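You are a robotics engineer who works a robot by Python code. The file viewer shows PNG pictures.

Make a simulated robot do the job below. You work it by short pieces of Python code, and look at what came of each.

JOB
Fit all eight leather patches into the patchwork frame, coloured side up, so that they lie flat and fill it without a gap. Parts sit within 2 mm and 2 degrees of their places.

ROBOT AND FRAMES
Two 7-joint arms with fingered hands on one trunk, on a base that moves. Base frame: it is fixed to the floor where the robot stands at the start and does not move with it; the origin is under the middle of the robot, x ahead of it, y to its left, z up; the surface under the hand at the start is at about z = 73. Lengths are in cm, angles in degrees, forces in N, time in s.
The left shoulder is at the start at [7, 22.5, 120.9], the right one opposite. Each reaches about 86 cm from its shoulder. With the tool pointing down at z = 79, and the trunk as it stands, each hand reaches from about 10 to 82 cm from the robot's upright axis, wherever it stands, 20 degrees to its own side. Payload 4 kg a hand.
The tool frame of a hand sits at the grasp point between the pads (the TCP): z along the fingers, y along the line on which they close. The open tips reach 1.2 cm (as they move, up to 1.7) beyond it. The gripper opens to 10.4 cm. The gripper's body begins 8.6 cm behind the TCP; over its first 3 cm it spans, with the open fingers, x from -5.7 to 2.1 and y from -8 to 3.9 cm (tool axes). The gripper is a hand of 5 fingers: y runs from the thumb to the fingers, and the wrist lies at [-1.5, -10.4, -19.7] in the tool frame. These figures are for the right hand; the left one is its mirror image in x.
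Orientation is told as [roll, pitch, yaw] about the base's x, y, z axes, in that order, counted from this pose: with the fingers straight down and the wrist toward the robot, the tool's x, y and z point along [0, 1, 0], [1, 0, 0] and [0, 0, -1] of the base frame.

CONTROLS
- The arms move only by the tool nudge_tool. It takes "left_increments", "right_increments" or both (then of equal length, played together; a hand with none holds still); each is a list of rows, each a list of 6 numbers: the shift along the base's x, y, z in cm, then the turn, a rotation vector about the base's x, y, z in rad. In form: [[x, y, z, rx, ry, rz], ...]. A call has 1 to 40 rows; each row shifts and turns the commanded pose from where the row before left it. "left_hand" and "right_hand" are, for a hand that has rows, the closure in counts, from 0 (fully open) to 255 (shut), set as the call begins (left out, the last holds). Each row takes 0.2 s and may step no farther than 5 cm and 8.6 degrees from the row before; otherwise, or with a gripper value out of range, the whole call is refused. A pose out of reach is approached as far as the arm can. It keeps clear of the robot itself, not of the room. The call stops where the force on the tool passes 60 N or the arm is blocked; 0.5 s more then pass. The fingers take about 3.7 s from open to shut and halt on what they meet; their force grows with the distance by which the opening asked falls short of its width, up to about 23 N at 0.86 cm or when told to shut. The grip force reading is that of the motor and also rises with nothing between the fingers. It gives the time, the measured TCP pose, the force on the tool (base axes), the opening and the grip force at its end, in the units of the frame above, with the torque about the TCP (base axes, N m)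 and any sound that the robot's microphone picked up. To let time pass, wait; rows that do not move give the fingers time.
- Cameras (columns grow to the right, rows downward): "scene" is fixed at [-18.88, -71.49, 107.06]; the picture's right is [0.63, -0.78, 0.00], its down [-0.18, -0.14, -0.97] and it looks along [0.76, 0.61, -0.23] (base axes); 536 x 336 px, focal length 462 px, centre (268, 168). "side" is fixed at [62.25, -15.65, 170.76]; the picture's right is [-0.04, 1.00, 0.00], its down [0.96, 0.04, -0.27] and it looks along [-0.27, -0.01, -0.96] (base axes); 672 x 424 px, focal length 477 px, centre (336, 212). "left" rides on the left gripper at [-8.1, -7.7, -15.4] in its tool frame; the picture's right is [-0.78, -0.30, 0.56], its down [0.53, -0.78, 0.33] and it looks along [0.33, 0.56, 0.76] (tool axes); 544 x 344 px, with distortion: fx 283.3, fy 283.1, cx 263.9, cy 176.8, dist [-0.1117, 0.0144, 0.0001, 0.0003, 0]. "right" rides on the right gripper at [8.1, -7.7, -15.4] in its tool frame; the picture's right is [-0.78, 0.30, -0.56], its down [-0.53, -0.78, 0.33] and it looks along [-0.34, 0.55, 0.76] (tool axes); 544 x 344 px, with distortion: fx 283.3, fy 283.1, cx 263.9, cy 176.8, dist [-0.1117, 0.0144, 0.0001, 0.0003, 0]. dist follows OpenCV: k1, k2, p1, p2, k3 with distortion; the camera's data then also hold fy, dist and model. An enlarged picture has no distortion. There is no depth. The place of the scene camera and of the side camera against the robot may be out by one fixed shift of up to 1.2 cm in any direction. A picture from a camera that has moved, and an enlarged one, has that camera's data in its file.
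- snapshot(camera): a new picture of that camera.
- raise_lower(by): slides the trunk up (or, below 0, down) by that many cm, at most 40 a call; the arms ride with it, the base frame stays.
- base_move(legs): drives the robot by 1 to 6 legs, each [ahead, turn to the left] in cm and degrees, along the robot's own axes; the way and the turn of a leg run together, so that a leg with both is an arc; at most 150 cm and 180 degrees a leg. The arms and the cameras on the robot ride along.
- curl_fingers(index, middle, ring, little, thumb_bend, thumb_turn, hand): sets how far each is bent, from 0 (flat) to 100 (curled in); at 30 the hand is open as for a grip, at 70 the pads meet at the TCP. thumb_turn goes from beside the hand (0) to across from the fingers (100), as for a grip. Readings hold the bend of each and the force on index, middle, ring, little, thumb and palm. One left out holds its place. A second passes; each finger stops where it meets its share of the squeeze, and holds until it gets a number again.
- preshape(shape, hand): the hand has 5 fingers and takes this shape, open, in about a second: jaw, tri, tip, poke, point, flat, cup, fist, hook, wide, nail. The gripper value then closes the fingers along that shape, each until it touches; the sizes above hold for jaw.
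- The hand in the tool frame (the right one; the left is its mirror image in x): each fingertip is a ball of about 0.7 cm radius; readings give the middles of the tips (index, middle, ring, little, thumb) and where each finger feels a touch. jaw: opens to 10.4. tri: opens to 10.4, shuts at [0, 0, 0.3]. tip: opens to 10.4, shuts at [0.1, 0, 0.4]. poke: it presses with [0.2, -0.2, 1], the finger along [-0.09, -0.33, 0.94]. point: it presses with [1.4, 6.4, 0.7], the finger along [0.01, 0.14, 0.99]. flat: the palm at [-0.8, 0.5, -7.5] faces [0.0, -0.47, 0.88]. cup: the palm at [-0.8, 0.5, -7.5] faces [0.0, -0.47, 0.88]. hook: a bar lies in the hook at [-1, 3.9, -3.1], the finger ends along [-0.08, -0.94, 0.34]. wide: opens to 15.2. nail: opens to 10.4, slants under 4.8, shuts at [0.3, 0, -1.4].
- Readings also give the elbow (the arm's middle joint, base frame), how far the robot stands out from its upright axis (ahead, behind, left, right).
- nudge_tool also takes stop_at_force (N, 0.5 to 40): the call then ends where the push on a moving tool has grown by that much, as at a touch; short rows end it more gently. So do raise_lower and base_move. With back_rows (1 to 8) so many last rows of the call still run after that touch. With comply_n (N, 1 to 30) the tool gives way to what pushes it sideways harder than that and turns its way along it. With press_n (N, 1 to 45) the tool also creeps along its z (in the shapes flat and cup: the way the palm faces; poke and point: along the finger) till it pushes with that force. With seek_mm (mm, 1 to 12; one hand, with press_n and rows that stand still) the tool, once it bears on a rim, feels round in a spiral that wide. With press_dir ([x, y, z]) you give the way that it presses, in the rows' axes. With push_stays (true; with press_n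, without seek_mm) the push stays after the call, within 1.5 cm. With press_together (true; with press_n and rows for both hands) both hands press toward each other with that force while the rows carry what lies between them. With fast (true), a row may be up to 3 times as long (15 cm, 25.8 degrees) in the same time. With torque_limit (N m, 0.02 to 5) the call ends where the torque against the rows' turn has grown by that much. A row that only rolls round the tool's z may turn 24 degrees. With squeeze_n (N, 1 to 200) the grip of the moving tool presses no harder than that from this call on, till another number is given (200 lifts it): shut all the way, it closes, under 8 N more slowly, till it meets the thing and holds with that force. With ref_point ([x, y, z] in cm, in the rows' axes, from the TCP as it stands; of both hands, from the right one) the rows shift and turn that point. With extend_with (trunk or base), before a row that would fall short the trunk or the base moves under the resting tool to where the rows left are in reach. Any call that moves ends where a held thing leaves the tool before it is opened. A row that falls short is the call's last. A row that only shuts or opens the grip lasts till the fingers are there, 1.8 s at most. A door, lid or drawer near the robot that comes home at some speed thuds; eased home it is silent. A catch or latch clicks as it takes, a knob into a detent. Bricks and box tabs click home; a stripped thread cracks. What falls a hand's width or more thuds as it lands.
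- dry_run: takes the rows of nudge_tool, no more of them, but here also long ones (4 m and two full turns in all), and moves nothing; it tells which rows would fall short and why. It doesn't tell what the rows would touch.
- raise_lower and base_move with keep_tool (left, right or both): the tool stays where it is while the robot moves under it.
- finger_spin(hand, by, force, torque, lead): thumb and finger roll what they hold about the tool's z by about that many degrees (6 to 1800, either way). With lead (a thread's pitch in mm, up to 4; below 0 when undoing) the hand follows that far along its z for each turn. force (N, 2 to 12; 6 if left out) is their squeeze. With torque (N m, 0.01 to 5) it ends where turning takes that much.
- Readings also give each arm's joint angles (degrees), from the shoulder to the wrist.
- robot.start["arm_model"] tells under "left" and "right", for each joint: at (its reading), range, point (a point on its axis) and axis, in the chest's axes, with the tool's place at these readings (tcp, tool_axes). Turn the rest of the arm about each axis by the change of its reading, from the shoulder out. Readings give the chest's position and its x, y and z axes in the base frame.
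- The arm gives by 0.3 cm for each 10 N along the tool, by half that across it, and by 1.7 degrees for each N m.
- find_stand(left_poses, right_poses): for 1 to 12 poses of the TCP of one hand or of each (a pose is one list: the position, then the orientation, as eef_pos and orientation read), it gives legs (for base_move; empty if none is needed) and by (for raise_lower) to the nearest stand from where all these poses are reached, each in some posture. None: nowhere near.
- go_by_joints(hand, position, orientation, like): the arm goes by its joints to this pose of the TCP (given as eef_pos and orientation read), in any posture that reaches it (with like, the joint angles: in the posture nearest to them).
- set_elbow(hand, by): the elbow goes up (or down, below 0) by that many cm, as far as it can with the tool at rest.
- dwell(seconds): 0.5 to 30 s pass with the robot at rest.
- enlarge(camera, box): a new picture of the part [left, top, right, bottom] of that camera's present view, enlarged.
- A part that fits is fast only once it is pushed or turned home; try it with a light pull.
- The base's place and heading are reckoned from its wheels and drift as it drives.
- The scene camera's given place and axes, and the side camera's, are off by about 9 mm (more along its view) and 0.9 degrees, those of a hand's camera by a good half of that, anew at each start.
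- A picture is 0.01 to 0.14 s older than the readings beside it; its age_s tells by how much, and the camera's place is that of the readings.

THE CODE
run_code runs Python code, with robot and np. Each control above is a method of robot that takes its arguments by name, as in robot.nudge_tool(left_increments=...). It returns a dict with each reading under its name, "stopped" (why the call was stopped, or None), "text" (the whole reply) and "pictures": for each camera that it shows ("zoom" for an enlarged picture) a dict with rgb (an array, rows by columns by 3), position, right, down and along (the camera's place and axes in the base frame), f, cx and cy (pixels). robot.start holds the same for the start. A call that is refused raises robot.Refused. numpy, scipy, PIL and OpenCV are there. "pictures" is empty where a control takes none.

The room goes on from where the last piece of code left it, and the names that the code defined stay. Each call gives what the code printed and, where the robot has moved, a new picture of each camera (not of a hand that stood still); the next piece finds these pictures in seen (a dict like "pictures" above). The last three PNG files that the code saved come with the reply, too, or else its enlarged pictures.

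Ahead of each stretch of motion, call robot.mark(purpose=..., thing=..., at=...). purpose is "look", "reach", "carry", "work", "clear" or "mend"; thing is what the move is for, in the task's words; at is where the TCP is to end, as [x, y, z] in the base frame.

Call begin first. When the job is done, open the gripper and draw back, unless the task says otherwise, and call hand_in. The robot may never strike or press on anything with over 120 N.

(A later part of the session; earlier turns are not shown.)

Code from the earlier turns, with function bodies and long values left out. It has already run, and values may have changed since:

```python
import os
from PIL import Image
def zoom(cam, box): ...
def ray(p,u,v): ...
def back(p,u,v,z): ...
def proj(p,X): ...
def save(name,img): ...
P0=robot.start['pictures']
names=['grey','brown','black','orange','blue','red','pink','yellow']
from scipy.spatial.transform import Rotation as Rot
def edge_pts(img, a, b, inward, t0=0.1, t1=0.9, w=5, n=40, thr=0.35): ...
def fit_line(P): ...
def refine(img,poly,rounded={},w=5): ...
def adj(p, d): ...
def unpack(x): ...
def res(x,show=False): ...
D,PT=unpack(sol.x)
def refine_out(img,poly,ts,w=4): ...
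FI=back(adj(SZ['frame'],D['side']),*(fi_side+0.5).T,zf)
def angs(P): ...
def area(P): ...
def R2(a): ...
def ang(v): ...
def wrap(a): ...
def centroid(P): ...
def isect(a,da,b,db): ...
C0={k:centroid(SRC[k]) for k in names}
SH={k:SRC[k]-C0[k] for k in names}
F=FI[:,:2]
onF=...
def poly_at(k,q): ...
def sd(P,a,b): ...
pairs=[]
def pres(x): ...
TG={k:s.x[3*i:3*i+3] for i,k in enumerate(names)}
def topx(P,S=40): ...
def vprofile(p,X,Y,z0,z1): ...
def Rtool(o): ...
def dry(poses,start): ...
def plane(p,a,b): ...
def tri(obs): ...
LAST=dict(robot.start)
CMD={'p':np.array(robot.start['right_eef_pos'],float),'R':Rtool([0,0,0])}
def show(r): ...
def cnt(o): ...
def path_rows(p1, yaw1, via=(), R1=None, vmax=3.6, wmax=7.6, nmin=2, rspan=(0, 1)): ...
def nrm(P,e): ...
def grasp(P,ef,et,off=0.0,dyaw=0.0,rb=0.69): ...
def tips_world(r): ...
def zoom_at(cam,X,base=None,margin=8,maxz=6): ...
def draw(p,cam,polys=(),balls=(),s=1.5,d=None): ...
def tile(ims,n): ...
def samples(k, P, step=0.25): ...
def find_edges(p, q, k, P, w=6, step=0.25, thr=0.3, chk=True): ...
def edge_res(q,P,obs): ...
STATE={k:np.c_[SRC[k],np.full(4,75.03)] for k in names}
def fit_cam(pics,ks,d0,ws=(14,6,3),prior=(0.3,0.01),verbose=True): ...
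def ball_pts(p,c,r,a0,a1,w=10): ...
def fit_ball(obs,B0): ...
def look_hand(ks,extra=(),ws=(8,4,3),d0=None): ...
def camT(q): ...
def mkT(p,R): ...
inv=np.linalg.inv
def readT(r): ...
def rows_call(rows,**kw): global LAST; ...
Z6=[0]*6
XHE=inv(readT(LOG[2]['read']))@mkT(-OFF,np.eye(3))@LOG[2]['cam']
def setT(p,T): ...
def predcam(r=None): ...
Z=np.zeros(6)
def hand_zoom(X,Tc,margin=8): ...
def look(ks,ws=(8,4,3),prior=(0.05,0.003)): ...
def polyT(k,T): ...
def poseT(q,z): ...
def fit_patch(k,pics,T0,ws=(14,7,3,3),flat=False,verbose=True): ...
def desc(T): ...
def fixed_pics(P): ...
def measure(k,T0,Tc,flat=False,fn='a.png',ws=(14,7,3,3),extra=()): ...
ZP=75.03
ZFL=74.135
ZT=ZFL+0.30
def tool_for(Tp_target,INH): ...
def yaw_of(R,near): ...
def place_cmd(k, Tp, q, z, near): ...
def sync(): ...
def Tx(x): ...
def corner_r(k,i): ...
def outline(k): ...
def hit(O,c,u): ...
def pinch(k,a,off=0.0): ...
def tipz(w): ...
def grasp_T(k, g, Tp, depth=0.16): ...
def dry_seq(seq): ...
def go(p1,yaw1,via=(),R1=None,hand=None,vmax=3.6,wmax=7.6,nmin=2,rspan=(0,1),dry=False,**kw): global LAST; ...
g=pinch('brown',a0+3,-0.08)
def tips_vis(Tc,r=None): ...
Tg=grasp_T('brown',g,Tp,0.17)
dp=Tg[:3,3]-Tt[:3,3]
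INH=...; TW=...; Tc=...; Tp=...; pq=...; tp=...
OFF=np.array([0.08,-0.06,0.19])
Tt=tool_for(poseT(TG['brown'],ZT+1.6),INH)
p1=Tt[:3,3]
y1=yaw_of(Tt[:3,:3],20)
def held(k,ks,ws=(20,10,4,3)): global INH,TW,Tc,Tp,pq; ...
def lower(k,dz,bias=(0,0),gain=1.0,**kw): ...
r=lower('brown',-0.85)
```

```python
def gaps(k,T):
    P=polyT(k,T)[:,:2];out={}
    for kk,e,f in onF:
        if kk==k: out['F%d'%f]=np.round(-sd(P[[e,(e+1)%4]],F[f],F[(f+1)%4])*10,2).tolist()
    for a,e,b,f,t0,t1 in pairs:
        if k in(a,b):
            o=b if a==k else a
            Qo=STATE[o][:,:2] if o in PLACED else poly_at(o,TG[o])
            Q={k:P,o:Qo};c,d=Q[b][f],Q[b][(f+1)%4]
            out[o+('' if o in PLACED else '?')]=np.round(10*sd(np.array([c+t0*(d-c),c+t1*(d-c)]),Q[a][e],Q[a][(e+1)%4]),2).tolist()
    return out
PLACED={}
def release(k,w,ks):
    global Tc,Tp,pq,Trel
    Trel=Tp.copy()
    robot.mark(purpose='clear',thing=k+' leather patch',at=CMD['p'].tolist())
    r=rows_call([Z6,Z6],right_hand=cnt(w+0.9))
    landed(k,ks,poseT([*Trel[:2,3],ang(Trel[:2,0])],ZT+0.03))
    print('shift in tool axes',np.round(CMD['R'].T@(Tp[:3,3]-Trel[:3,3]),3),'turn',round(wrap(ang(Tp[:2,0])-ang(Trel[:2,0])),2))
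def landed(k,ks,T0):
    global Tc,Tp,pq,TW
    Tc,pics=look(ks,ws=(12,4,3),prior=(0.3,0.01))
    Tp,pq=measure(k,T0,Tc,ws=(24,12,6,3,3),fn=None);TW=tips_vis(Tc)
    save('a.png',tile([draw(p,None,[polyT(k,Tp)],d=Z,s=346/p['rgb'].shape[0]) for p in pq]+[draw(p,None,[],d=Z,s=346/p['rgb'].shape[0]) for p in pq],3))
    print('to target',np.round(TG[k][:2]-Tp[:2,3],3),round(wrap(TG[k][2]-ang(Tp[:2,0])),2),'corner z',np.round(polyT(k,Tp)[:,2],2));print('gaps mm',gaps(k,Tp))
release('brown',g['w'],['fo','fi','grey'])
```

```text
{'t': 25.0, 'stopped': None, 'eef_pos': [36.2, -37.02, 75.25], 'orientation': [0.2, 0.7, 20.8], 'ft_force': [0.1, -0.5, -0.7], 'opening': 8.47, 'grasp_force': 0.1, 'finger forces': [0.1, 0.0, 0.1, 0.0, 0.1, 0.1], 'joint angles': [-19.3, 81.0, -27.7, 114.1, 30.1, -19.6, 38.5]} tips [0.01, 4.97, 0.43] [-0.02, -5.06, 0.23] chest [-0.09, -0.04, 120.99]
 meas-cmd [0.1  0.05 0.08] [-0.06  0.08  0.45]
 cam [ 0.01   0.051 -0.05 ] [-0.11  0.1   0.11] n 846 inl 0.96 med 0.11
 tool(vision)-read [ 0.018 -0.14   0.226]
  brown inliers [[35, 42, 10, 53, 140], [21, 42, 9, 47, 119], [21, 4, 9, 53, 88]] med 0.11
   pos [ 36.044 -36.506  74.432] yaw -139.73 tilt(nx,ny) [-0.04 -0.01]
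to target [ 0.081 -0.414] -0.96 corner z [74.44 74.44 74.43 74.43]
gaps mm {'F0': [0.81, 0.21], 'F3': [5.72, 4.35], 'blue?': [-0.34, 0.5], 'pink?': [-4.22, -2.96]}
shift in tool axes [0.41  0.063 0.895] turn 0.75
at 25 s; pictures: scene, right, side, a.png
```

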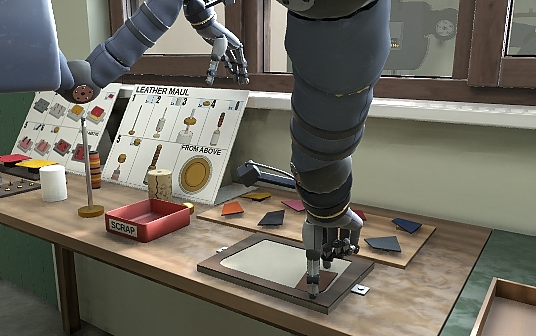

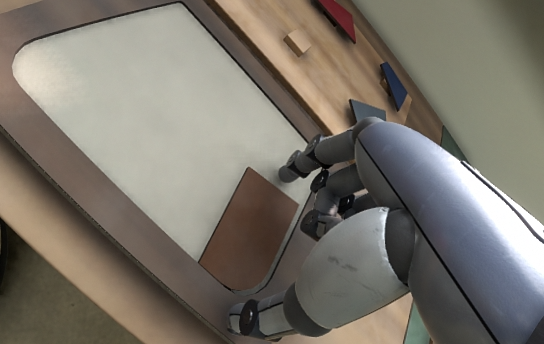

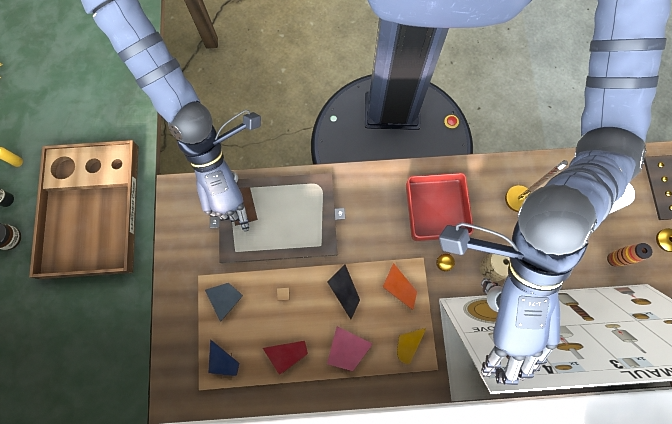

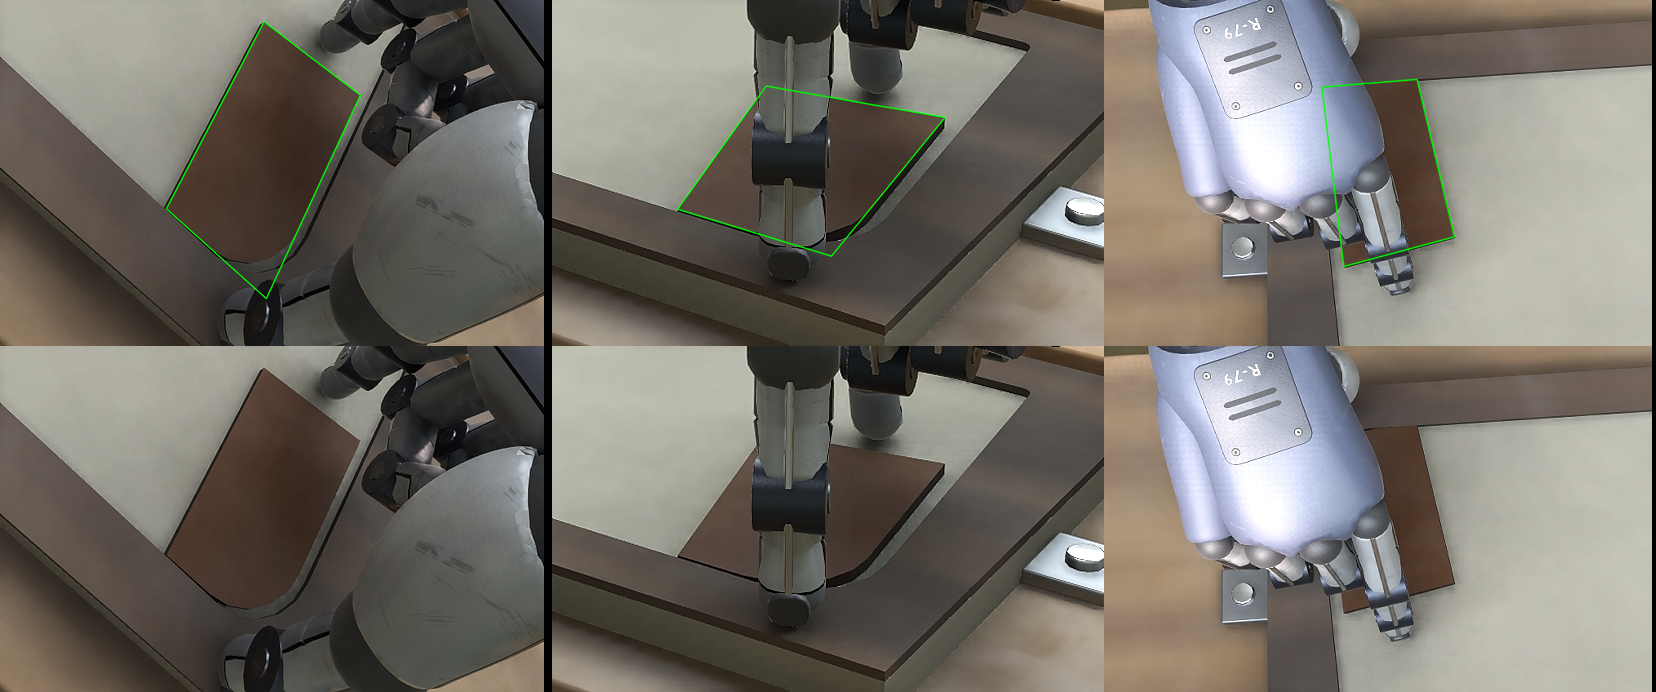

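```python
def cur_off():
    return (Tc@inv(XHE))[:3,3]-CMD['p']
def poly_rows(pts,yaws,ns):
    rows=[];p=CMD['p'].copy();R=CMD['R'].copy()
    for q,y,n in zip(pts,yaws,ns):
        R1=Rtool([0,0,y]) if np.isscalar(y) else y
        rv=Rot.from_matrix(R1@R.T).as_rotvec();w=np.sin(np.pi*(np.arange(n)+0.5)/n)**0.6;w/=w.sum()
        rows+=[np.r_[(np.array(q)-p)*a,rv*a] for a in w];p=np.array(q,float);R=R1
    return rows
P=polyT('brown',Tp)[:,:2];Q=poly_at('brown',TG['brown'])
ye=ang(Q[0]-Q[3]);u=R2(ye)@[1,0];n=nrm(Q,3)
c=P[3]+4.1*(P[0]-P[3])/np.linalg.norm(P[0]-P[3])+n*0.85
off=cur_off();print(off,ye)
zpush=ZFL+0.15+1.11
pA=np.r_[c,zpush]-off
robot.mark(purpose='work',thing='brown leather patch',at=(pA-np.r_[n*0.85,0]).tolist())
r=go(pA,ye,via=[CMD['p']+[0,0,1.0],pA+[0,0,1.2],pA+[0,0,1.0]],hand=cnt(3.6),vmax=0.5,squeeze_n=200)
print(r.get('right_touch'))
landed('brown',['fo','fi','grey'],Tp);P=polyT('brown',Tp)[:,:2]
print('tips',TW,'dist to e3',sd(TW[:,:2],P[3],P[0]))
```

```text
[ 0.11537858 -0.08567753  0.31098349] 16.307957513492862
{'t': 27.9, 'stopped': None, 'eef_pos': [35.57, -33.19, 75.14], 'orientation': [0.1, 0.1, 16.5], 'ft_force': [1.4, -1.2, 2.0], 'opening': 3.53, 'grasp_force': 0.0, 'finger forces': [2.4, 0.0, 0.0, 0.0, 0.0, 0.0], 'joint angles': [-20.9, 74.1, -25.2, 119.7, 19.0, -30.1, 47.0]} tips [0.0, 2.52, 0.38] [0.02, -2.67, 0.28] chest [-0.03, -0.07, 121.09]
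 rows 12 meas-cmd [0.06 0.09 0.06] [0.07 0.12 0.19]
[[0.28, 2.73, 1.22], None, None, None, None]
 cam [ 0.059 -0.004 -0.09 ] [-0.09  0.11 -0.04] n 843 inl 0.95 med 0.08
 tool(vision)-read [ 0.055 -0.122  0.309]
  brown inliers [[13, 0, 10, 32, 55], [35, 42, 10, 50, 137], [28, 18, 0, 0, 50]] med 0.07
   pos [ 36.019 -36.531  74.436] yaw -139.97 tilt(nx,ny) [ 0.03 -0.08]
to target [ 0.106 -0.39 ] -0.72 corner z [74.44 74.43 74.43 74.44]
gaps mm {'F0': [0.43, -0.01], 'F3': [5.36, 4.33], 'blue?': [0.1, 0.74], 'pink?': [-3.91, -2.95]}
tips [[ 38.04107794 -32.59949623  75.06371965]
 [ 33.05791319 -34.0494157   75.17463688]] dist to e3 [0.88995994 0.96330488]
at 28 s; pictures: scene, right, side, a.png
```

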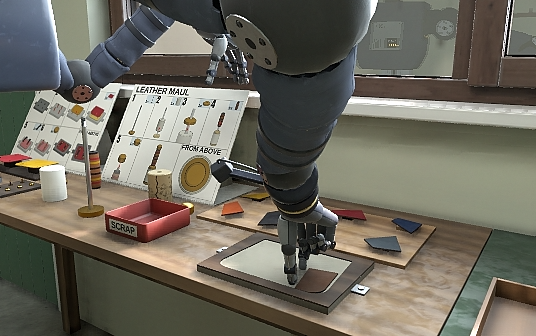

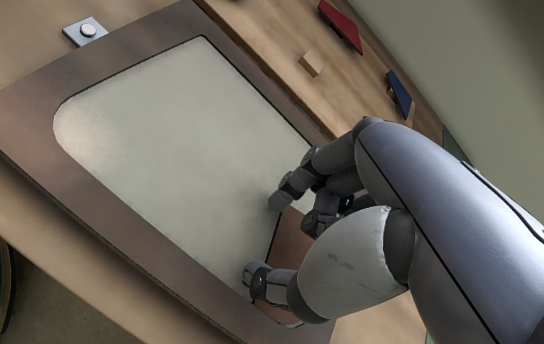

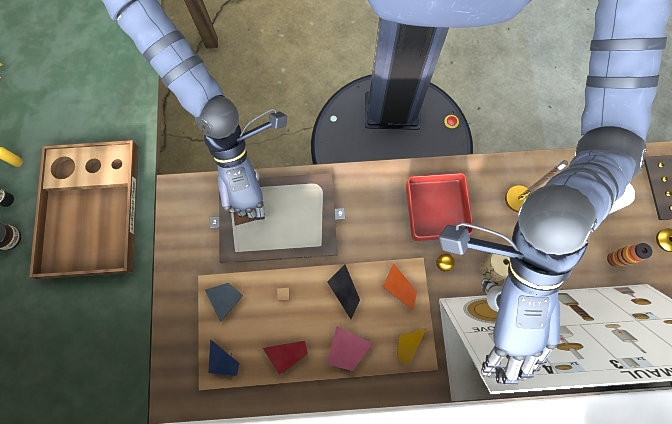

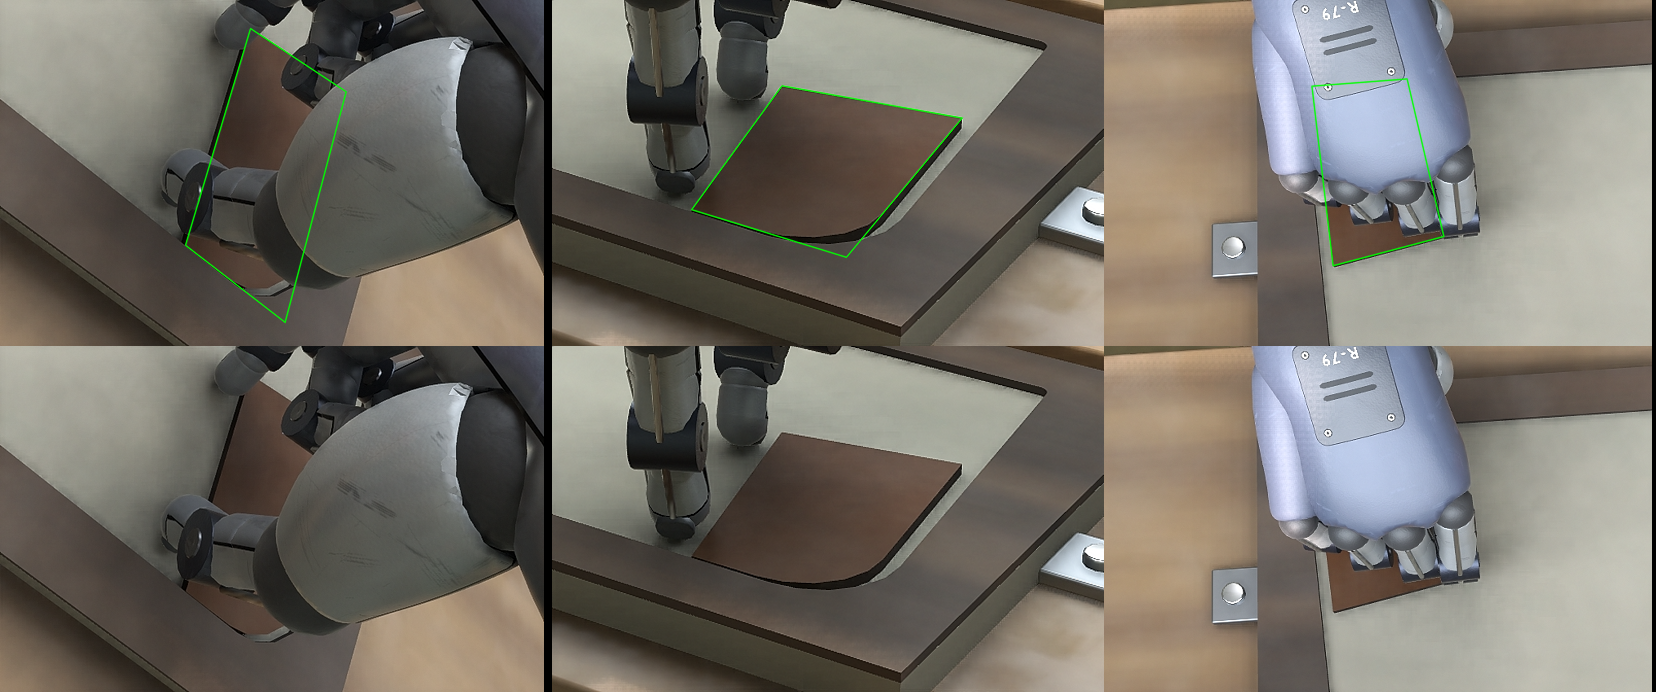

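```python
d=R2(-79)@[0.92,0]
r=rows_call([[d[0]*.2,d[1]*.2,0.08,0,0,0],[d[0]*.3,d[1]*.3,0,0,0,0],[d[0]*.25,d[1]*.25,0,0,0,0],[d[0]*.15,d[1]*.15,0,0,0,0],[d[0]*.1,d[1]*.1,0,0,0,0]])
print(r.get('right_touch'))
landed('brown',['fo','fi','grey'],poseT(TG['brown'],ZT));P=polyT('brown',Tp)[:,:2]
print('tips',TW,'dist to e3',sd(TW[:,:2],P[3],P[0]))
```

```text
{'t': 29.4, 'stopped': None, 'eef_pos': [35.68, -34.23, 75.19], 'orientation': [0.1, 0.2, 16.5], 'ft_force': [-0.2, 2.3, -0.4], 'opening': 3.68, 'grasp_force': 0.0, 'finger forces': [0.7, 0.0, 0.1, 0.0, 0.9, 0.1], 'joint angles': [-21.3, 75.6, -25.0, 118.7, 20.1, -28.2, 47.1]} tips [0.08, 2.63, 0.43] [0.12, -2.6, 0.29] chest [-0.01, -0.05, 121.08]
 meas-cmd [-0.   -0.05  0.03] [0.04 0.22 0.19]
[[-0.25, 2.77, 1.16], None, None, None, [-0.46, -2.87, 1.01]]
 cam [ 0.007 -0.085 -0.075] [-0.07  0.02 -0.03] n 853 inl 0.98 med 0.08
 tool(vision)-read [ 0.075 -0.011  0.28 ]
  brown inliers [[13, 0, 9, 29, 51], [35, 42, 10, 49, 136], [28, 18, 0, 0, 51]] med 0.13
   pos [ 36.189 -36.995  74.44 ] yaw -140.62 tilt(nx,ny) [0.04 0.01]
to target [-0.064  0.075] -0.07 corner z [74.44 74.44 74.44 74.44]
gaps mm {'F0': [1.35, 1.39], 'F3': [0.03, -0.08], 'blue?': [0.14, 0.23], 'pink?': [1.45, 1.58]}
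tips [[ 38.25211586 -33.41860702  75.02856758]
 [ 33.22622667 -34.86351826  75.19218131]] dist to e3 [0.57299838 0.60420766]
at 29 s; pictures: scene, right, side, a.png
```

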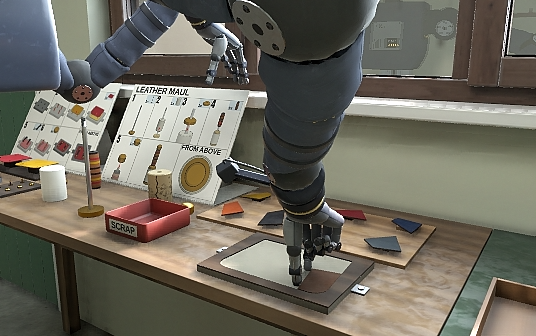

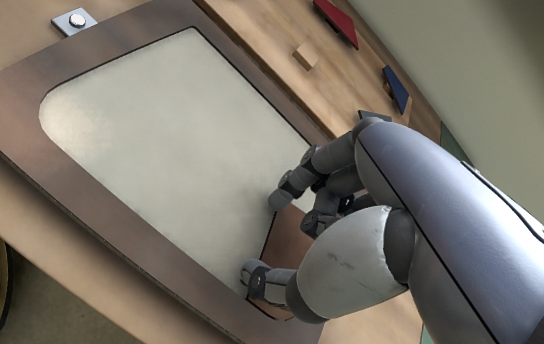

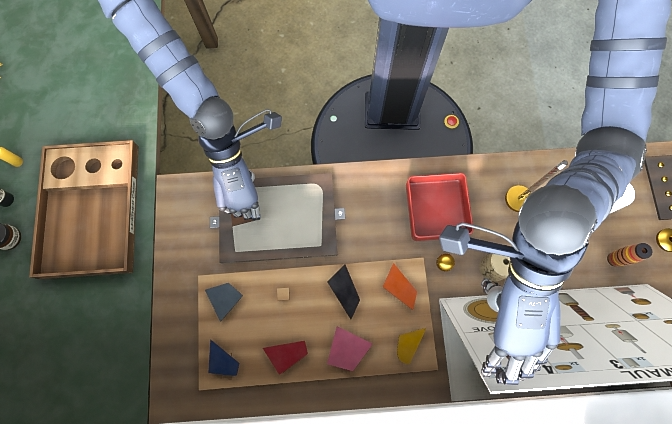

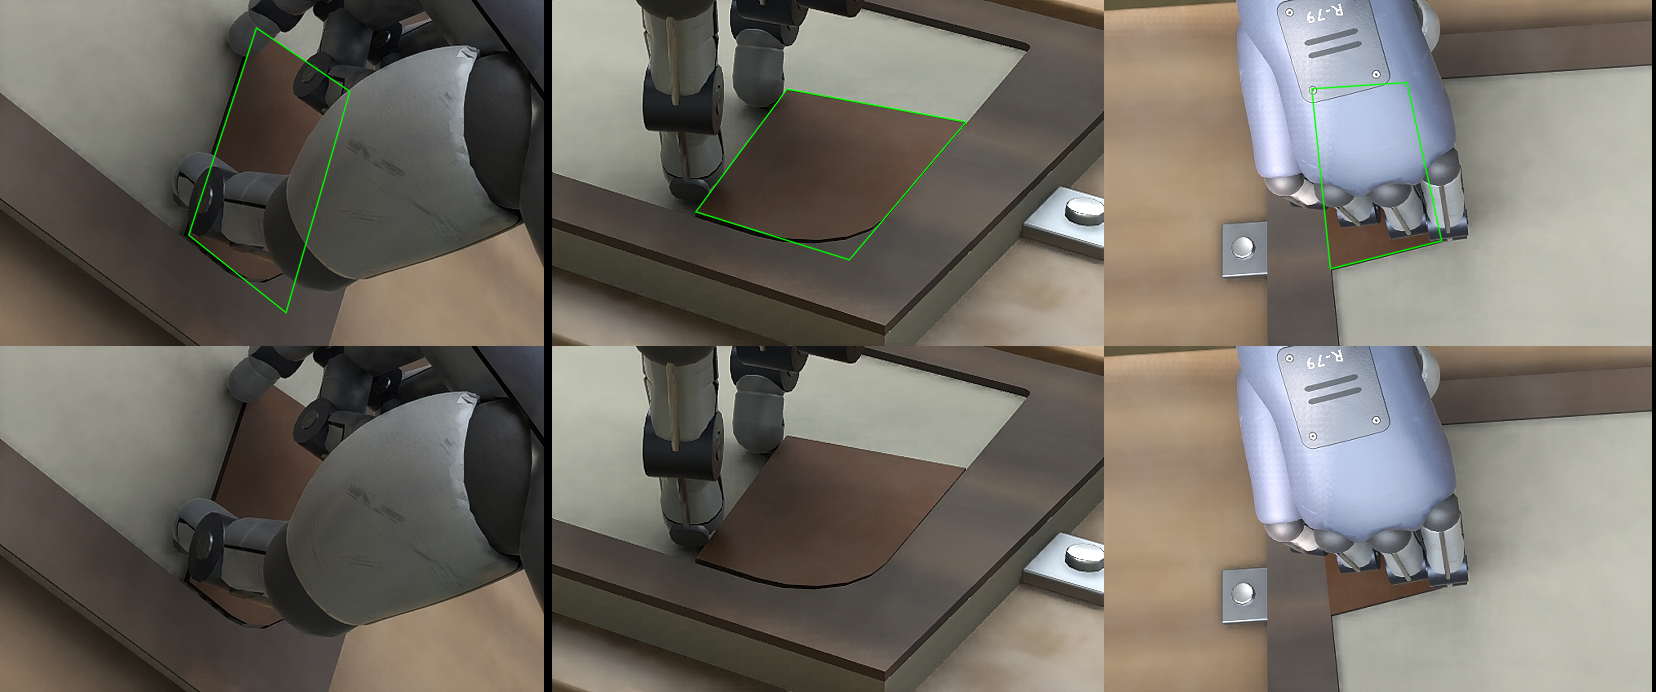

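```python
def done(k):
    PLACED[k]=Tp.copy();STATE[k]=polyT(k,Tp)
done('brown')
def bis(k,ef,et): return ang(nrm(SH[k],ef)-nrm(SH[k],et))
def statics(k): return ['fo','fi']+[n for n in names if n!=k and n not in PLACED]
def reach(k,g_,near,back=(0,0),h=0.7,extra=1.6,dry=False,Tsrc=None,lift=5.0,rspan=(0.03,0.9),**kw):
    global g,Tg,Tc,Tp,TW,pq
    g=g_;T0=poseT([*C0[k],0],ZP) if Tsrc is None else Tsrc
    Tg=grasp_T(k,g,T0,0.14);p1=Tg[:3,3]-OFF+[0,0,h]
    print({a:np.round(b,2).tolist() for a,b in g.items()})
    via=[CMD['p']+[back[0],back[1],lift*0.6],CMD['p']+[0,0,lift+1],p1+[0,0,lift+0.5],p1+[0,0,lift*0.6]]
    if dry: return go(p1,yaw_of(Tg[:3,:3],near),via=via,R1=Tg[:3,:3],rspan=rspan,dry=True)
    robot.mark(purpose='reach',thing=k+' leather patch',at=(Tg[:3,3]-OFF).tolist())
    go(p1,yaw_of(Tg[:3,:3],near),via=via,R1=Tg[:3,:3],hand=cnt(g['w']+extra),rspan=rspan,squeeze_n=200,**kw)
    aim(k,T0)
def aim(k,T0):
    global Tg,Tc,Tp,TW,pq,dp
    Tc,pics=look(statics(k),ws=(20,10,4,3),prior=(0.3,0.01))
    Tp,pq=measure(k,T0,Tc,fn=None);TW=tips_vis(Tc)
    save('a.png',tile([draw(p,None,[polyT(k,Tp)],TW,d=Z,s=346/p['rgb'].shape[0]) for p in pq],3))
    Tg=grasp_T(k,g,Tp,0.14);dp=Tg[:3,3]-(Tc@inv(XHE))[:3,3]
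    print('tips in patch',np.round((TW-Tp[:3,3])@Tp[:3,:3],3).tolist(),'left',np.round(dp,3))
reach('pink',pinch('pink',bis('pink',2,0)),-18,back=(-0.1,0.4))
```

```text
{'bf': [4.03, -1.25], 'bt': [-3.69, 1.28], 'v': [0.95, -0.31], 'mid': [0.22, -0.0], 'w': 6.71, 'yaw': -18.14, 'af': 5.4, 'at': -5.4, 'mf': 2.31, 'mt': 3.48}
{'t': 32.4, 'stopped': None, 'eef_pos': [64.7, -13.73, 75.69], 'orientation': [0.1, -0.9, -18.0], 'ft_force': [0.6, -0.6, -0.4], 'opening': 8.38, 'grasp_force': 0.1, 'finger forces': [0.0, 0.0, 0.0, 0.0, 0.0, 0.0], 'joint angles': [35.7, 11.6, -41.1, 70.6, 0.0, -69.4, 55.7]} tips [0.07, 4.9, 0.46] [-0.03, -5.02, 0.35] chest [-0.03, -0.07, 120.97]
 rows 13 meas-cmd [ 0.14  0.06 -0.07] [0.13 0.07 0.15]
 cam [-0.019 -0.038  0.001] [ 0.04 -0.09 -0.  ] n 84 inl 1.0 med 0.08
 tool(vision)-read [ 0.124 -0.01   0.177]
  pink inliers [[39, 46, 29, 23, 141], [34, 28, 30, 53, 146], [7, 33, 0, 0, 40]] med 0.12
   pos [ 64.373 -13.794  75.031] yaw 0.07 tilt(nx,ny) [ 0.05 -0.07]
tips in patch [[5.139, -1.396, 0.457], [-4.326, 1.578, 0.404]] left [-0.173 -0.106 -0.621]
at 32 s; pictures: scene, right, side, a.png
```

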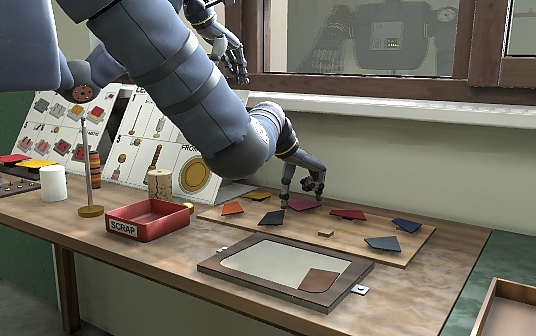

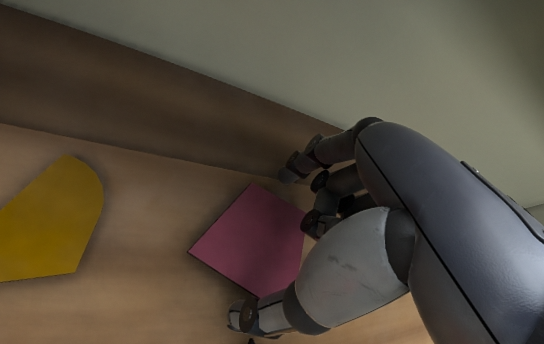

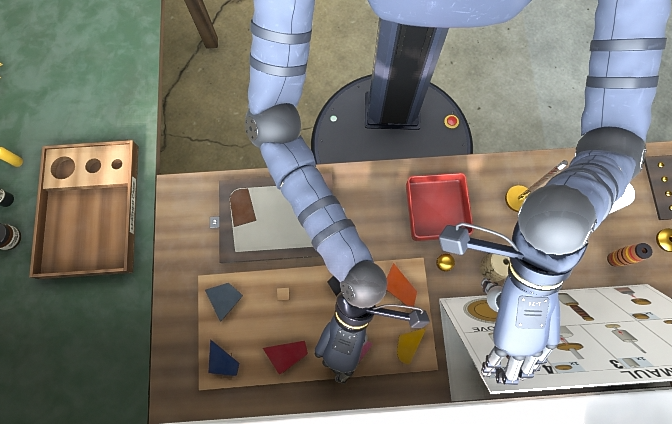

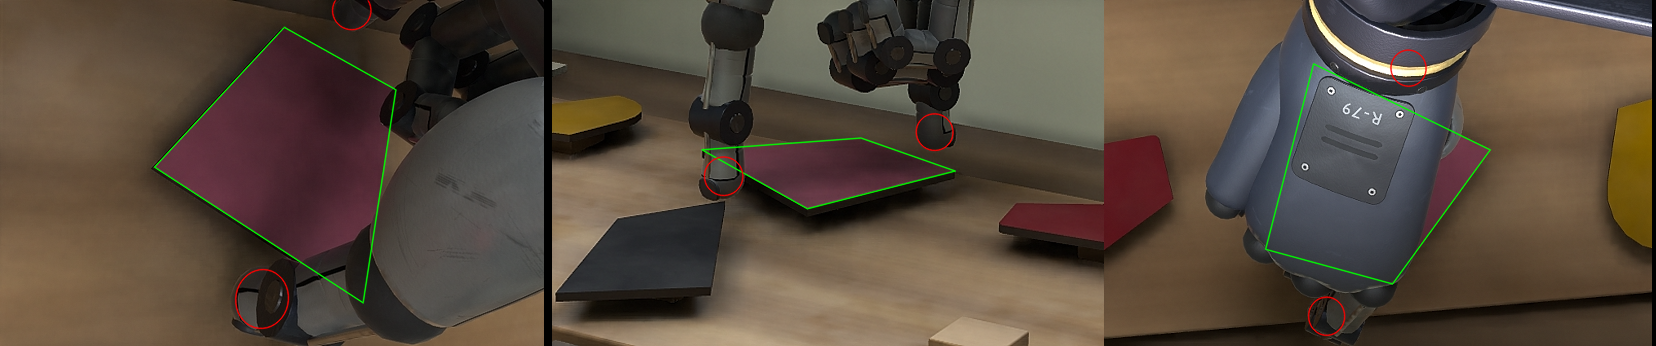

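```python
def aim(k,T0):
    global Tg,Tc,Tp,TW,pq,dp
    Tc,pics=look(statics(k)+[k],ws=(20,10,4,3),prior=(0.3,0.01))
    Tp,pq=measure(k,T0,Tc,fn=None);TW=tips_vis(Tc)
    save('a.png',tile([draw(p,None,[polyT(k,Tp)],TW,d=Z,s=346/p['rgb'].shape[0]) for p in pq],3))
    Tg=grasp_T(k,g,Tp,0.14);dp=Tg[:3,3]-(Tc@inv(XHE))[:3,3]
    print('tips in patch',np.round((TW-Tp[:3,3])@Tp[:3,:3],3).tolist(),'left',np.round(dp,3))
def pick(k,sq=3.5):
    global Tc,Tp,TW,pq,INH
    go(CMD['p']+dp*[0.8,0.8,1]+[0,0,0.02],CMD['yaw'],R1=CMD['R'],vmax=1.2)
    aim(k,Tp)
    assert np.abs(dp).max()<0.3
    c=np.where(np.abs(dp)>[0.06,0.06,0.025],dp,0)
    r=rows_call([[*c,0,0,0],Z6,Z6,Z6],right_hand=255,squeeze_n=sq);print(r.get('right_touch'),r.get('right_mean force'))
    Tc0=mkT(c,np.eye(3))@Tc
    Tc,pics=look(statics(k),ws=(12,4,3),prior=(0.3,0.01));print(' cam moved',np.round(Tc[:3,3]-Tc0[:3,3],3))
    Tp,pq=measure(k,Tp,Tc,fn='a.png');INH=inv(Tc@inv(XHE))@Tp;print('in hand',desc(INH))
    TW=tips_vis(Tc);tp=(TW-Tp[:3,3])@Tp[:3,:3];print('tips in patch',np.round(tp,3).tolist())
    return r['right_grasp_force']>2 and (tp[:,2]<-0.0).all() and (tp[:,2]>-0.32).all()
aim('pink',Tp)
ok=pick('pink');print(ok)
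```

```text
cam [-0.043 -0.03  -0.012] [0.06 0.   0.01] n 201 inl 1.0 med 0.1
 tool(vision)-read [ 0.116 -0.008  0.188]
  pink inliers [[39, 46, 32, 23, 144], [33, 28, 28, 53, 144], [7, 33, 0, 0, 40]] med 0.07
   pos [ 64.369 -13.798  75.032] yaw 0.04 tilt(nx,ny) [ 0.02 -0.01]
tips in patch [[5.136, -1.391, 0.469], [-4.329, 1.583, 0.412]] left [-0.169 -0.112 -0.631]
{'t': 33.4, 'stopped': None, 'eef_pos': [64.56, -13.94, 75.22], 'orientation': [0.2, -1.0, -18.0], 'ft_force': [-0.2, 0.2, 0.2], 'opening': 8.38, 'grasp_force': 0.1, 'finger forces': [0.0, 0.1, 0.1, 0.0, 0.1, 0.0], 'joint angles': [35.3, 11.6, -41.1, 70.2, -0.3, -68.6, 55.9]} tips [0.07, 4.9, 0.46] [-0.03, -5.02, 0.35] chest [-0.01, -0.04, 120.97]
 rows 3 meas-cmd [ 0.14 -0.06  0.08] [ 0.19 -0.06  0.15]
 cam [-0.186 -0.067  0.011] [ 0.02 -0.01 -0.02] n 194 inl 1.0 med 0.11
 tool(vision)-read [0.145 0.108 0.101]
  pink inliers [[39, 46, 29, 15, 131], [34, 26, 34, 53, 149], [8, 36, 0, 0, 44]] med 0.08
   pos [ 64.367 -13.799  75.032] yaw 0.03 tilt(nx,ny) [0.02 0.01]
tips in patch [[5.027, -1.481, -0.083], [-4.439, 1.489, -0.151]] left [-0.059 -0.02  -0.074]
{'t': 35.3, 'stopped': None, 'eef_pos': [64.56, -13.93, 75.22], 'orientation': [0.2, -1.0, -18.0], 'ft_force': [0.0, 0.0, 0.5], 'opening': 6.29, 'grasp_force': 3.4, 'finger forces': [3.3, 0.0, 0.0, 0.0, 3.2, 0.1], 'joint angles': [35.3, 11.6, -41.1, 70.2, -0.3, -68.6, 55.9]} tips [0.0, 3.67, 0.41] [-0.06, -4.14, 0.35] chest [-0.01, -0.04, 120.97]
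 meas-cmd [ 0.14 -0.05  0.15] [ 0.19 -0.06  0.15]
[[-0.1, 3.15, 0.42], None, None, None, [-0.11, -3.53, 0.29]] [0.12, -0.09, -0.13]
 cam [-0.168 -0.058  0.016] [ 0.07 -0.07 -0.02] n 80 inl 1.0 med 0.1
 tool(vision)-read [0.153 0.107 0.096]
 cam moved [-0.005 -0.01   0.078]
  pink inliers [[27, 46, 25, 16, 114], [23, 22, 23, 53, 125], [8, 34, 0, 0, 42]] med 0.11
   pos [ 64.298 -13.842  75.041] yaw -0.24 tilt(nx,ny) [-0.02 -0.27]
in hand pos [-0.148 -0.393  0.267] yaw 72.31 tilt(nx,ny) [-0.    1.07]
tips in patch [[3.918, -1.094, -0.067], [-3.541, 1.221, -0.153]]
True
at 35 s; pictures: scene, right, side, a.png
```

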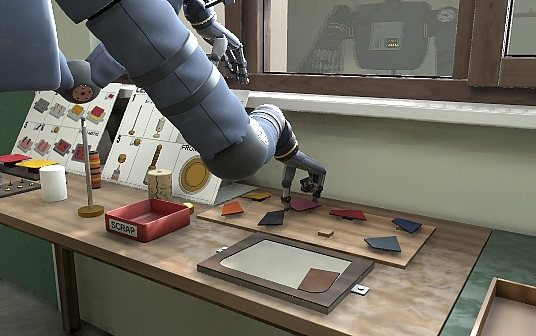

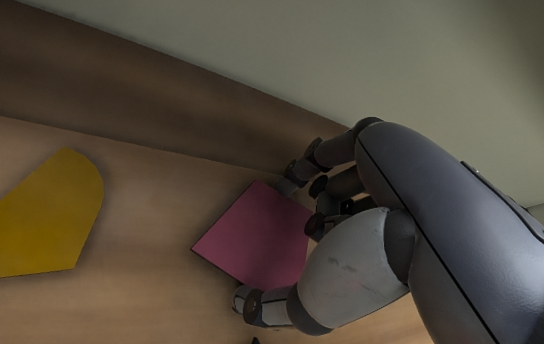

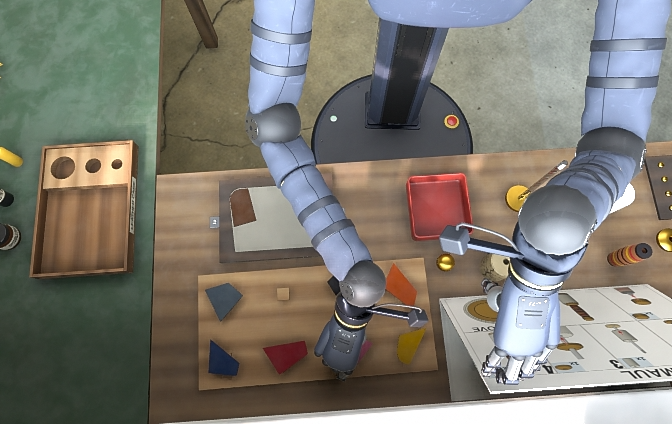

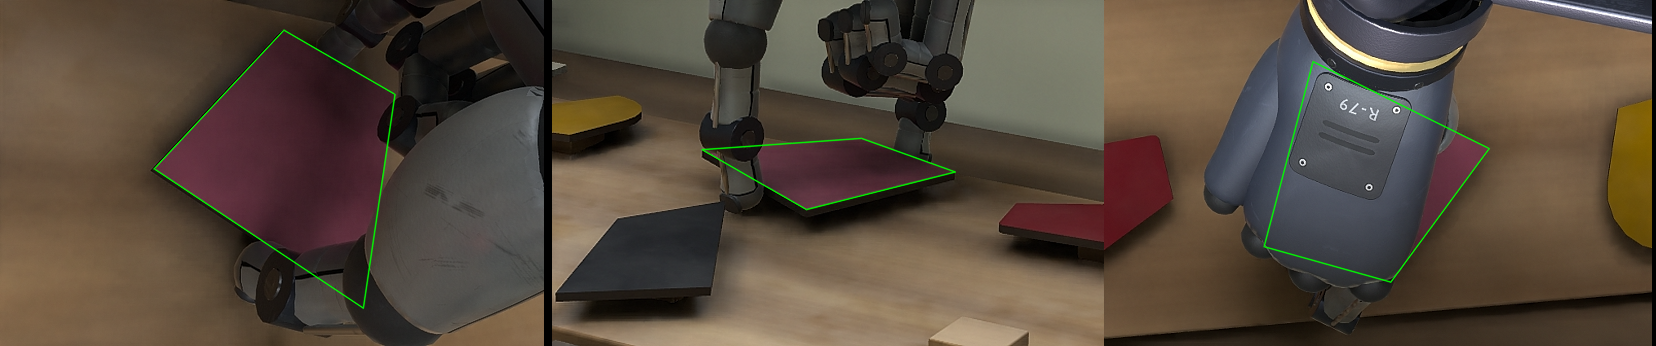

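```python
OFFP=np.array([0.1,-0.07,0.3])
def carry(k,near,bias=(0,0),h=1.75,dry=False,lift=2.5,side=(0,0),**kw):
    global LAST
    q=TG[k]+[bias[0],bias[1],0]
    Tt=mkT(-OFFP,np.eye(3))@poseT(q,ZT+h)@inv(INH);p1=Tt[:3,3];y1=yaw_of(Tt[:3,:3],near)
    sv=dict(CMD);pre=[[0,0,0.35,0,0,0],[0,0,0.85,0,0,0]];CMD['p']=CMD['p']+[0,0,1.2]
    rows,p,R=path_rows(p1,y1,[CMD['p']+[0,0,lift],p1+[side[0],side[1],lift+0.5]],Tt[:3,:3],3.3,7.6,2,(0.0,0.97));CMD.update(sv);rows=pre+rows
    if dry: return len(rows),y1,robot.dry_run(right_increments=rows)['text'].split('\n')[0]
    robot.mark(purpose='carry',thing=k+' leather patch',at=[float(p1[0]),float(p1[1]),float(p1[2]-0.7)])
    r=robot.nudge_tool(right_increments=rows,**kw);CMD.update(p=p,R=R,yaw=y1);LAST=r;show(r)
    if r['stopped']: sync();raise RuntimeError(r['stopped'])
    print(r.get('right_touch'))
    held(k,statics(k))
carry('pink',11)
Tb_,_=measure('brown',PLACED['brown'],Tc,fn=None,flat=True);print(desc(PLACED['brown']))
```

```text
{'t': 38.8, 'stopped': None, 'eef_pos': [34.99, -31.38, 76.23], 'orientation': [0.2, -0.8, 11.8], 'ft_force': [0.2, 0.5, -0.7], 'opening': 6.3, 'grasp_force': 3.4, 'finger forces': [3.1, 0.0, 0.0, 0.1, 3.1, 0.1], 'joint angles': [-22.2, 72.2, -24.8, 124.5, 10.8, -36.8, 56.7]} tips [0.0, 3.67, 0.41] [-0.06, -4.14, 0.35] chest [-0.01, -0.06, 121.02]
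[[-0.06, 3.17, 0.36], None, None, None, [-0.14, -3.55, 0.33]]
 cam [-0.031  0.006 -0.015] [0.02 0.05 0.11] n 1151 inl 0.97 med 0.1
 tool(vision)-read [ 0.06  -0.041  0.187]
  pink inliers [[23, 46, 31, 20, 134], [41, 20, 32, 53, 152], [21, 46, 22, 11, 100]] med 0.13
   pos [ 34.691 -31.618  76.101] yaw 29.98 tilt(nx,ny) [ 0.31 -0.42]
in hand pos [-0.122 -0.397  0.31 ] yaw 71.73 tilt(nx,ny) [-0.24  1.1 ]
tips in patch [[3.901, -1.16, -0.023], [-3.534, 1.231, -0.112]] bottoms [75.36 75.2 ]
to target [0.078 0.012] -0.66
  brown inliers [[0, 0, 0, 0, 0], [35, 42, 10, 53, 140], [35, 35, 0, 1, 74]] med 0.09
   pos [ 36.28 -36.82  74.44] yaw -138.60 tilt(nx,ny) [0.04 0.01]
pos [ 36.189 -36.995  74.44 ] yaw -140.62 tilt(nx,ny) [0.04 0.01]
at 39 s; pictures: scene, right, side, a.png
```

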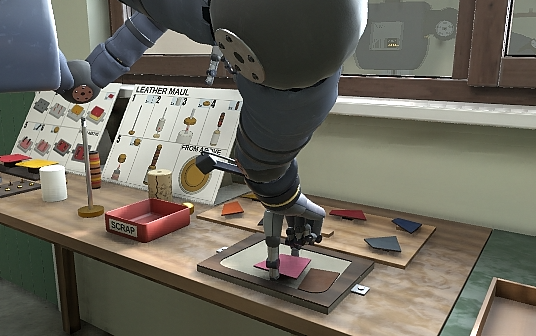

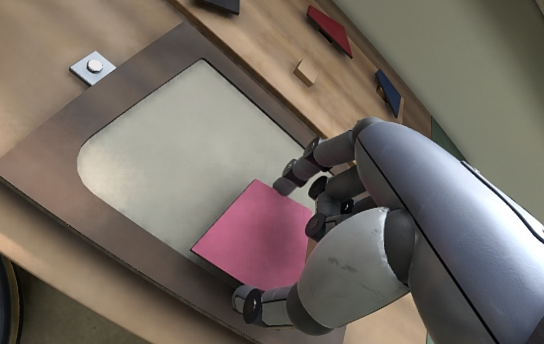

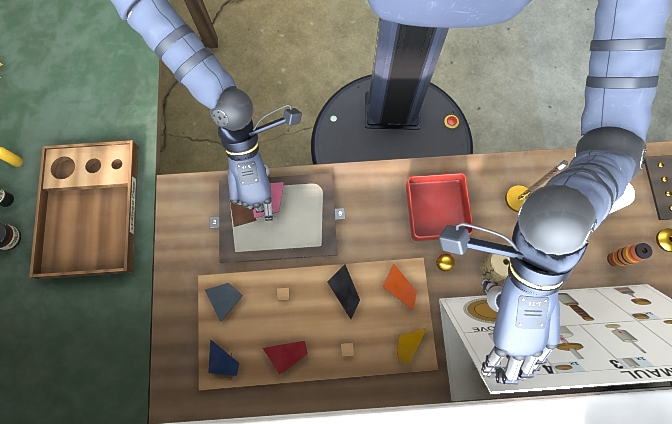

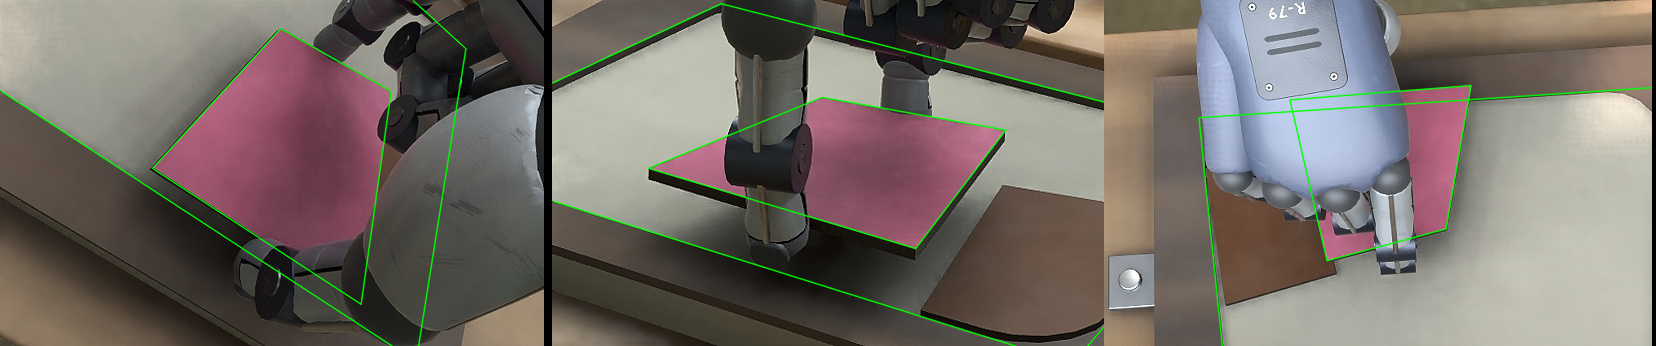

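```python
import time
for i in range(2):
    Tb_,pb=measure('brown',Tb_,None,fn='b.png',flat=False,extra=[FI]);print(gaps('brown',Tb_))
held('pink',statics('pink'))
print(sorted(os.listdir('pics'))[-3:],len(os.listdir('pics')))
```

```text
brown inliers [[35, 42, 10, 53, 140], [33, 32, 0, 2, 73]] med 0.06
   pos [ 36.281 -36.816  74.435] yaw -138.62 tilt(nx,ny) [ 0.   -0.05]
{'F0': [3.36, 1.95], 'F3': [3.02, 0.07], 'blue?': [-2.2, -0.42], 'pink?': [-1.27, 1.42]}
  brown inliers [[35, 42, 10, 53, 140], [34, 32, 0, 2, 73]] med 0.06
   pos [ 36.281 -36.817  74.434] yaw -138.62 tilt(nx,ny) [ 0.   -0.05]
{'F0': [3.36, 1.95], 'F3': [3.01, 0.06], 'blue?': [-2.2, -0.42], 'pink?': [-1.26, 1.43]}
 cam [-0.031  0.006 -0.015] [0.02 0.05 0.11] n 1158 inl 0.97 med 0.1
 tool(vision)-read [ 0.06  -0.041  0.187]
  pink inliers [[26, 46, 31, 19, 133], [41, 20, 32, 53, 152], [21, 46, 22, 11, 100]] med 0.13
   pos [ 34.692 -31.617  76.1  ] yaw 29.98 tilt(nx,ny) [ 0.31 -0.42]
in hand pos [-0.12  -0.396  0.31 ] yaw 71.73 tilt(nx,ny) [-0.24  1.1 ]
tips in patch [[3.9, -1.161, -0.022], [-3.536, 1.23, -0.111]] bottoms [75.36 75.2 ]
to target [0.078 0.011] -0.66
['240_zoom.png', '241_zoom.json', '241_zoom.png'] 544
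at 39 s; pictures: b.png, a.png
```

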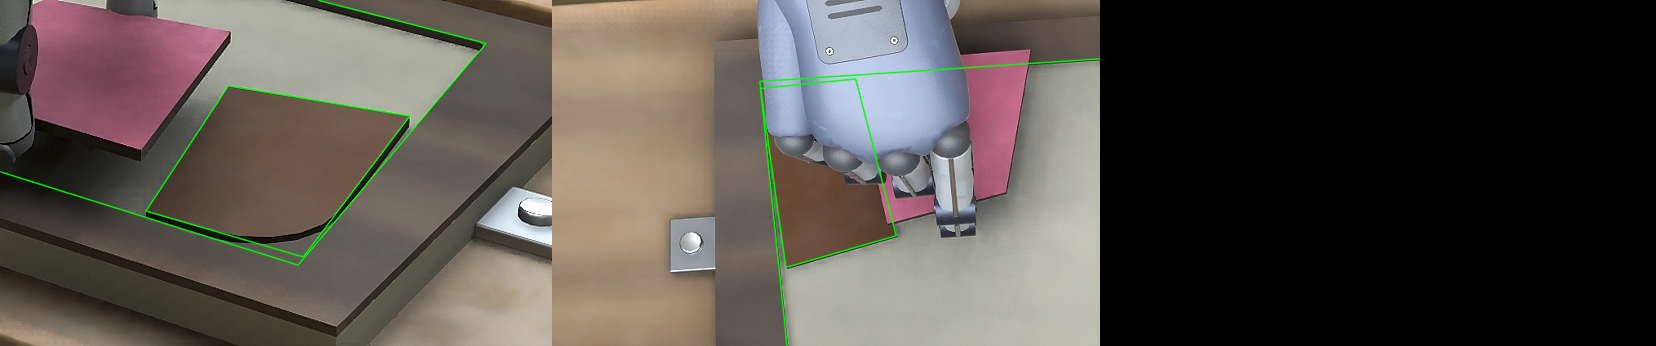

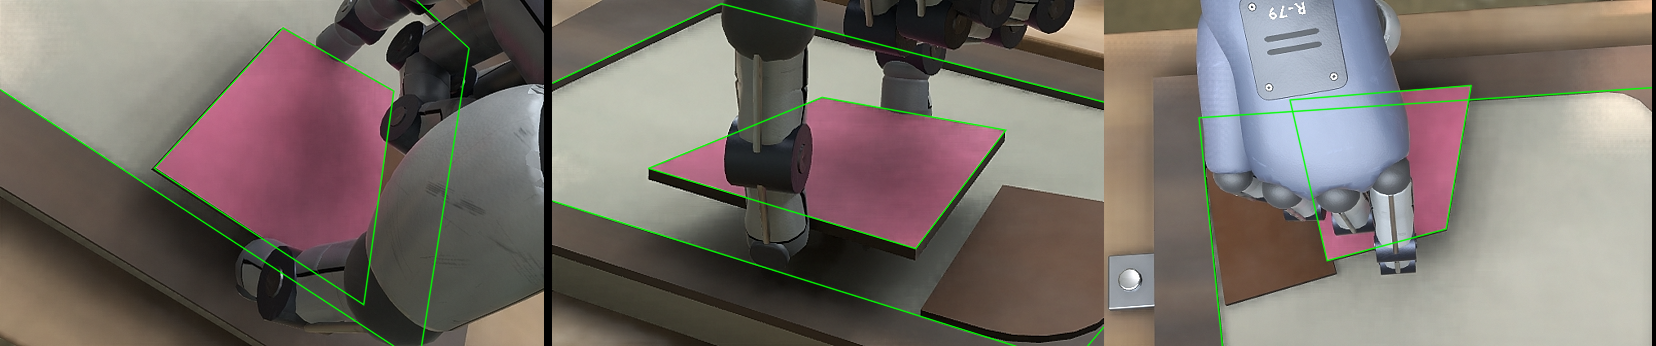

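```python
import glob
for fn in sorted(glob.glob('pics/*_scene.png'))[-4:]:
    ps_=[]
    for c in('scene','side'):
        p=adj(P0[c],D[c]);p['rgb']=np.array(Image.open(fn.replace('scene',c)).convert('RGB'));ps_.append(p)
    print(fn,desc(fit_patch('brown',ps_,Tb_,ws=(2.5,2.5),flat=True,verbose=False)))
PLACED['brown']=Tb_;STATE['brown']=polyT('brown',Tb_)
r=lower('pink',-0.64,bias=(0.02,0.28),squeeze_n=1.5)
print(r.get('right_touch'))
held('pink',statics('pink'));print(gaps('pink',Tp))
```

```text
pics/185_scene.png pos [ 36.22  -37.006  74.434] yaw -139.59 tilt(nx,ny) [ 0.   -0.05]
pics/194_scene.png pos [ 36.332 -36.79   74.434] yaw -138.61 tilt(nx,ny) [ 0.   -0.05]
pics/218_scene.png pos [ 36.332 -36.79   74.434] yaw -138.61 tilt(nx,ny) [ 0.   -0.05]
pics/230_scene.png pos [ 36.325 -36.792  74.434] yaw -138.73 tilt(nx,ny) [ 0.   -0.05]
{'t': 39.8, 'stopped': None, 'eef_pos': [35.21, -31.06, 75.46], 'orientation': [0.3, -0.8, 11.2], 'ft_force': [-0.2, -0.1, 0.7], 'opening': 6.38, 'grasp_force': 1.3, 'finger forces': [1.7, 0.0, 0.0, 0.0, 1.6, 0.1], 'joint angles': [-21.0, 70.0, -25.8, 123.5, 10.5, -37.6, 55.5]} tips [0.0, 3.67, 0.41] [0.12, -4.1, 0.29] chest [-0.01, -0.06, 121.02]
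 rows 3 meas-cmd [ 0.09 -0.04 -0.06] [0.24 0.32 0.23]
[[-0.04, 3.17, 0.35], None, None, None, [-0.08, -3.51, 0.25]]
 cam [-0.038  0.047 -0.076] [-0.01  0.07 -0.02] n 1109 inl 0.96 med 0.11
 tool(vision)-read [-0.007 -0.066  0.222]
  pink inliers [[28, 46, 31, 19, 133], [41, 21, 33, 53, 152], [22, 46, 22, 10, 100]] med 0.08
   pos [ 34.839 -31.291  75.401] yaw 28.67 tilt(nx,ny) [ 0.49 -0.75]
in hand pos [-0.093 -0.393  0.275] yaw 72.51 tilt(nx,ny) [-0.6   1.15]
tips in patch [[3.905, -1.133, -0.054], [-3.471, 1.316, -0.091]] bottoms [74.63 74.53]
to target [-0.07  -0.314] 0.65
{'F0': [1.39, 2.28], 'brown': [1.12, 4.63], 'black?': [-3.04, -2.29], 'orange?': [-1.15, -0.76], 'blue?': [-0.79, -0.66]}
at 40 s; pictures: scene, right, side, a.png
```

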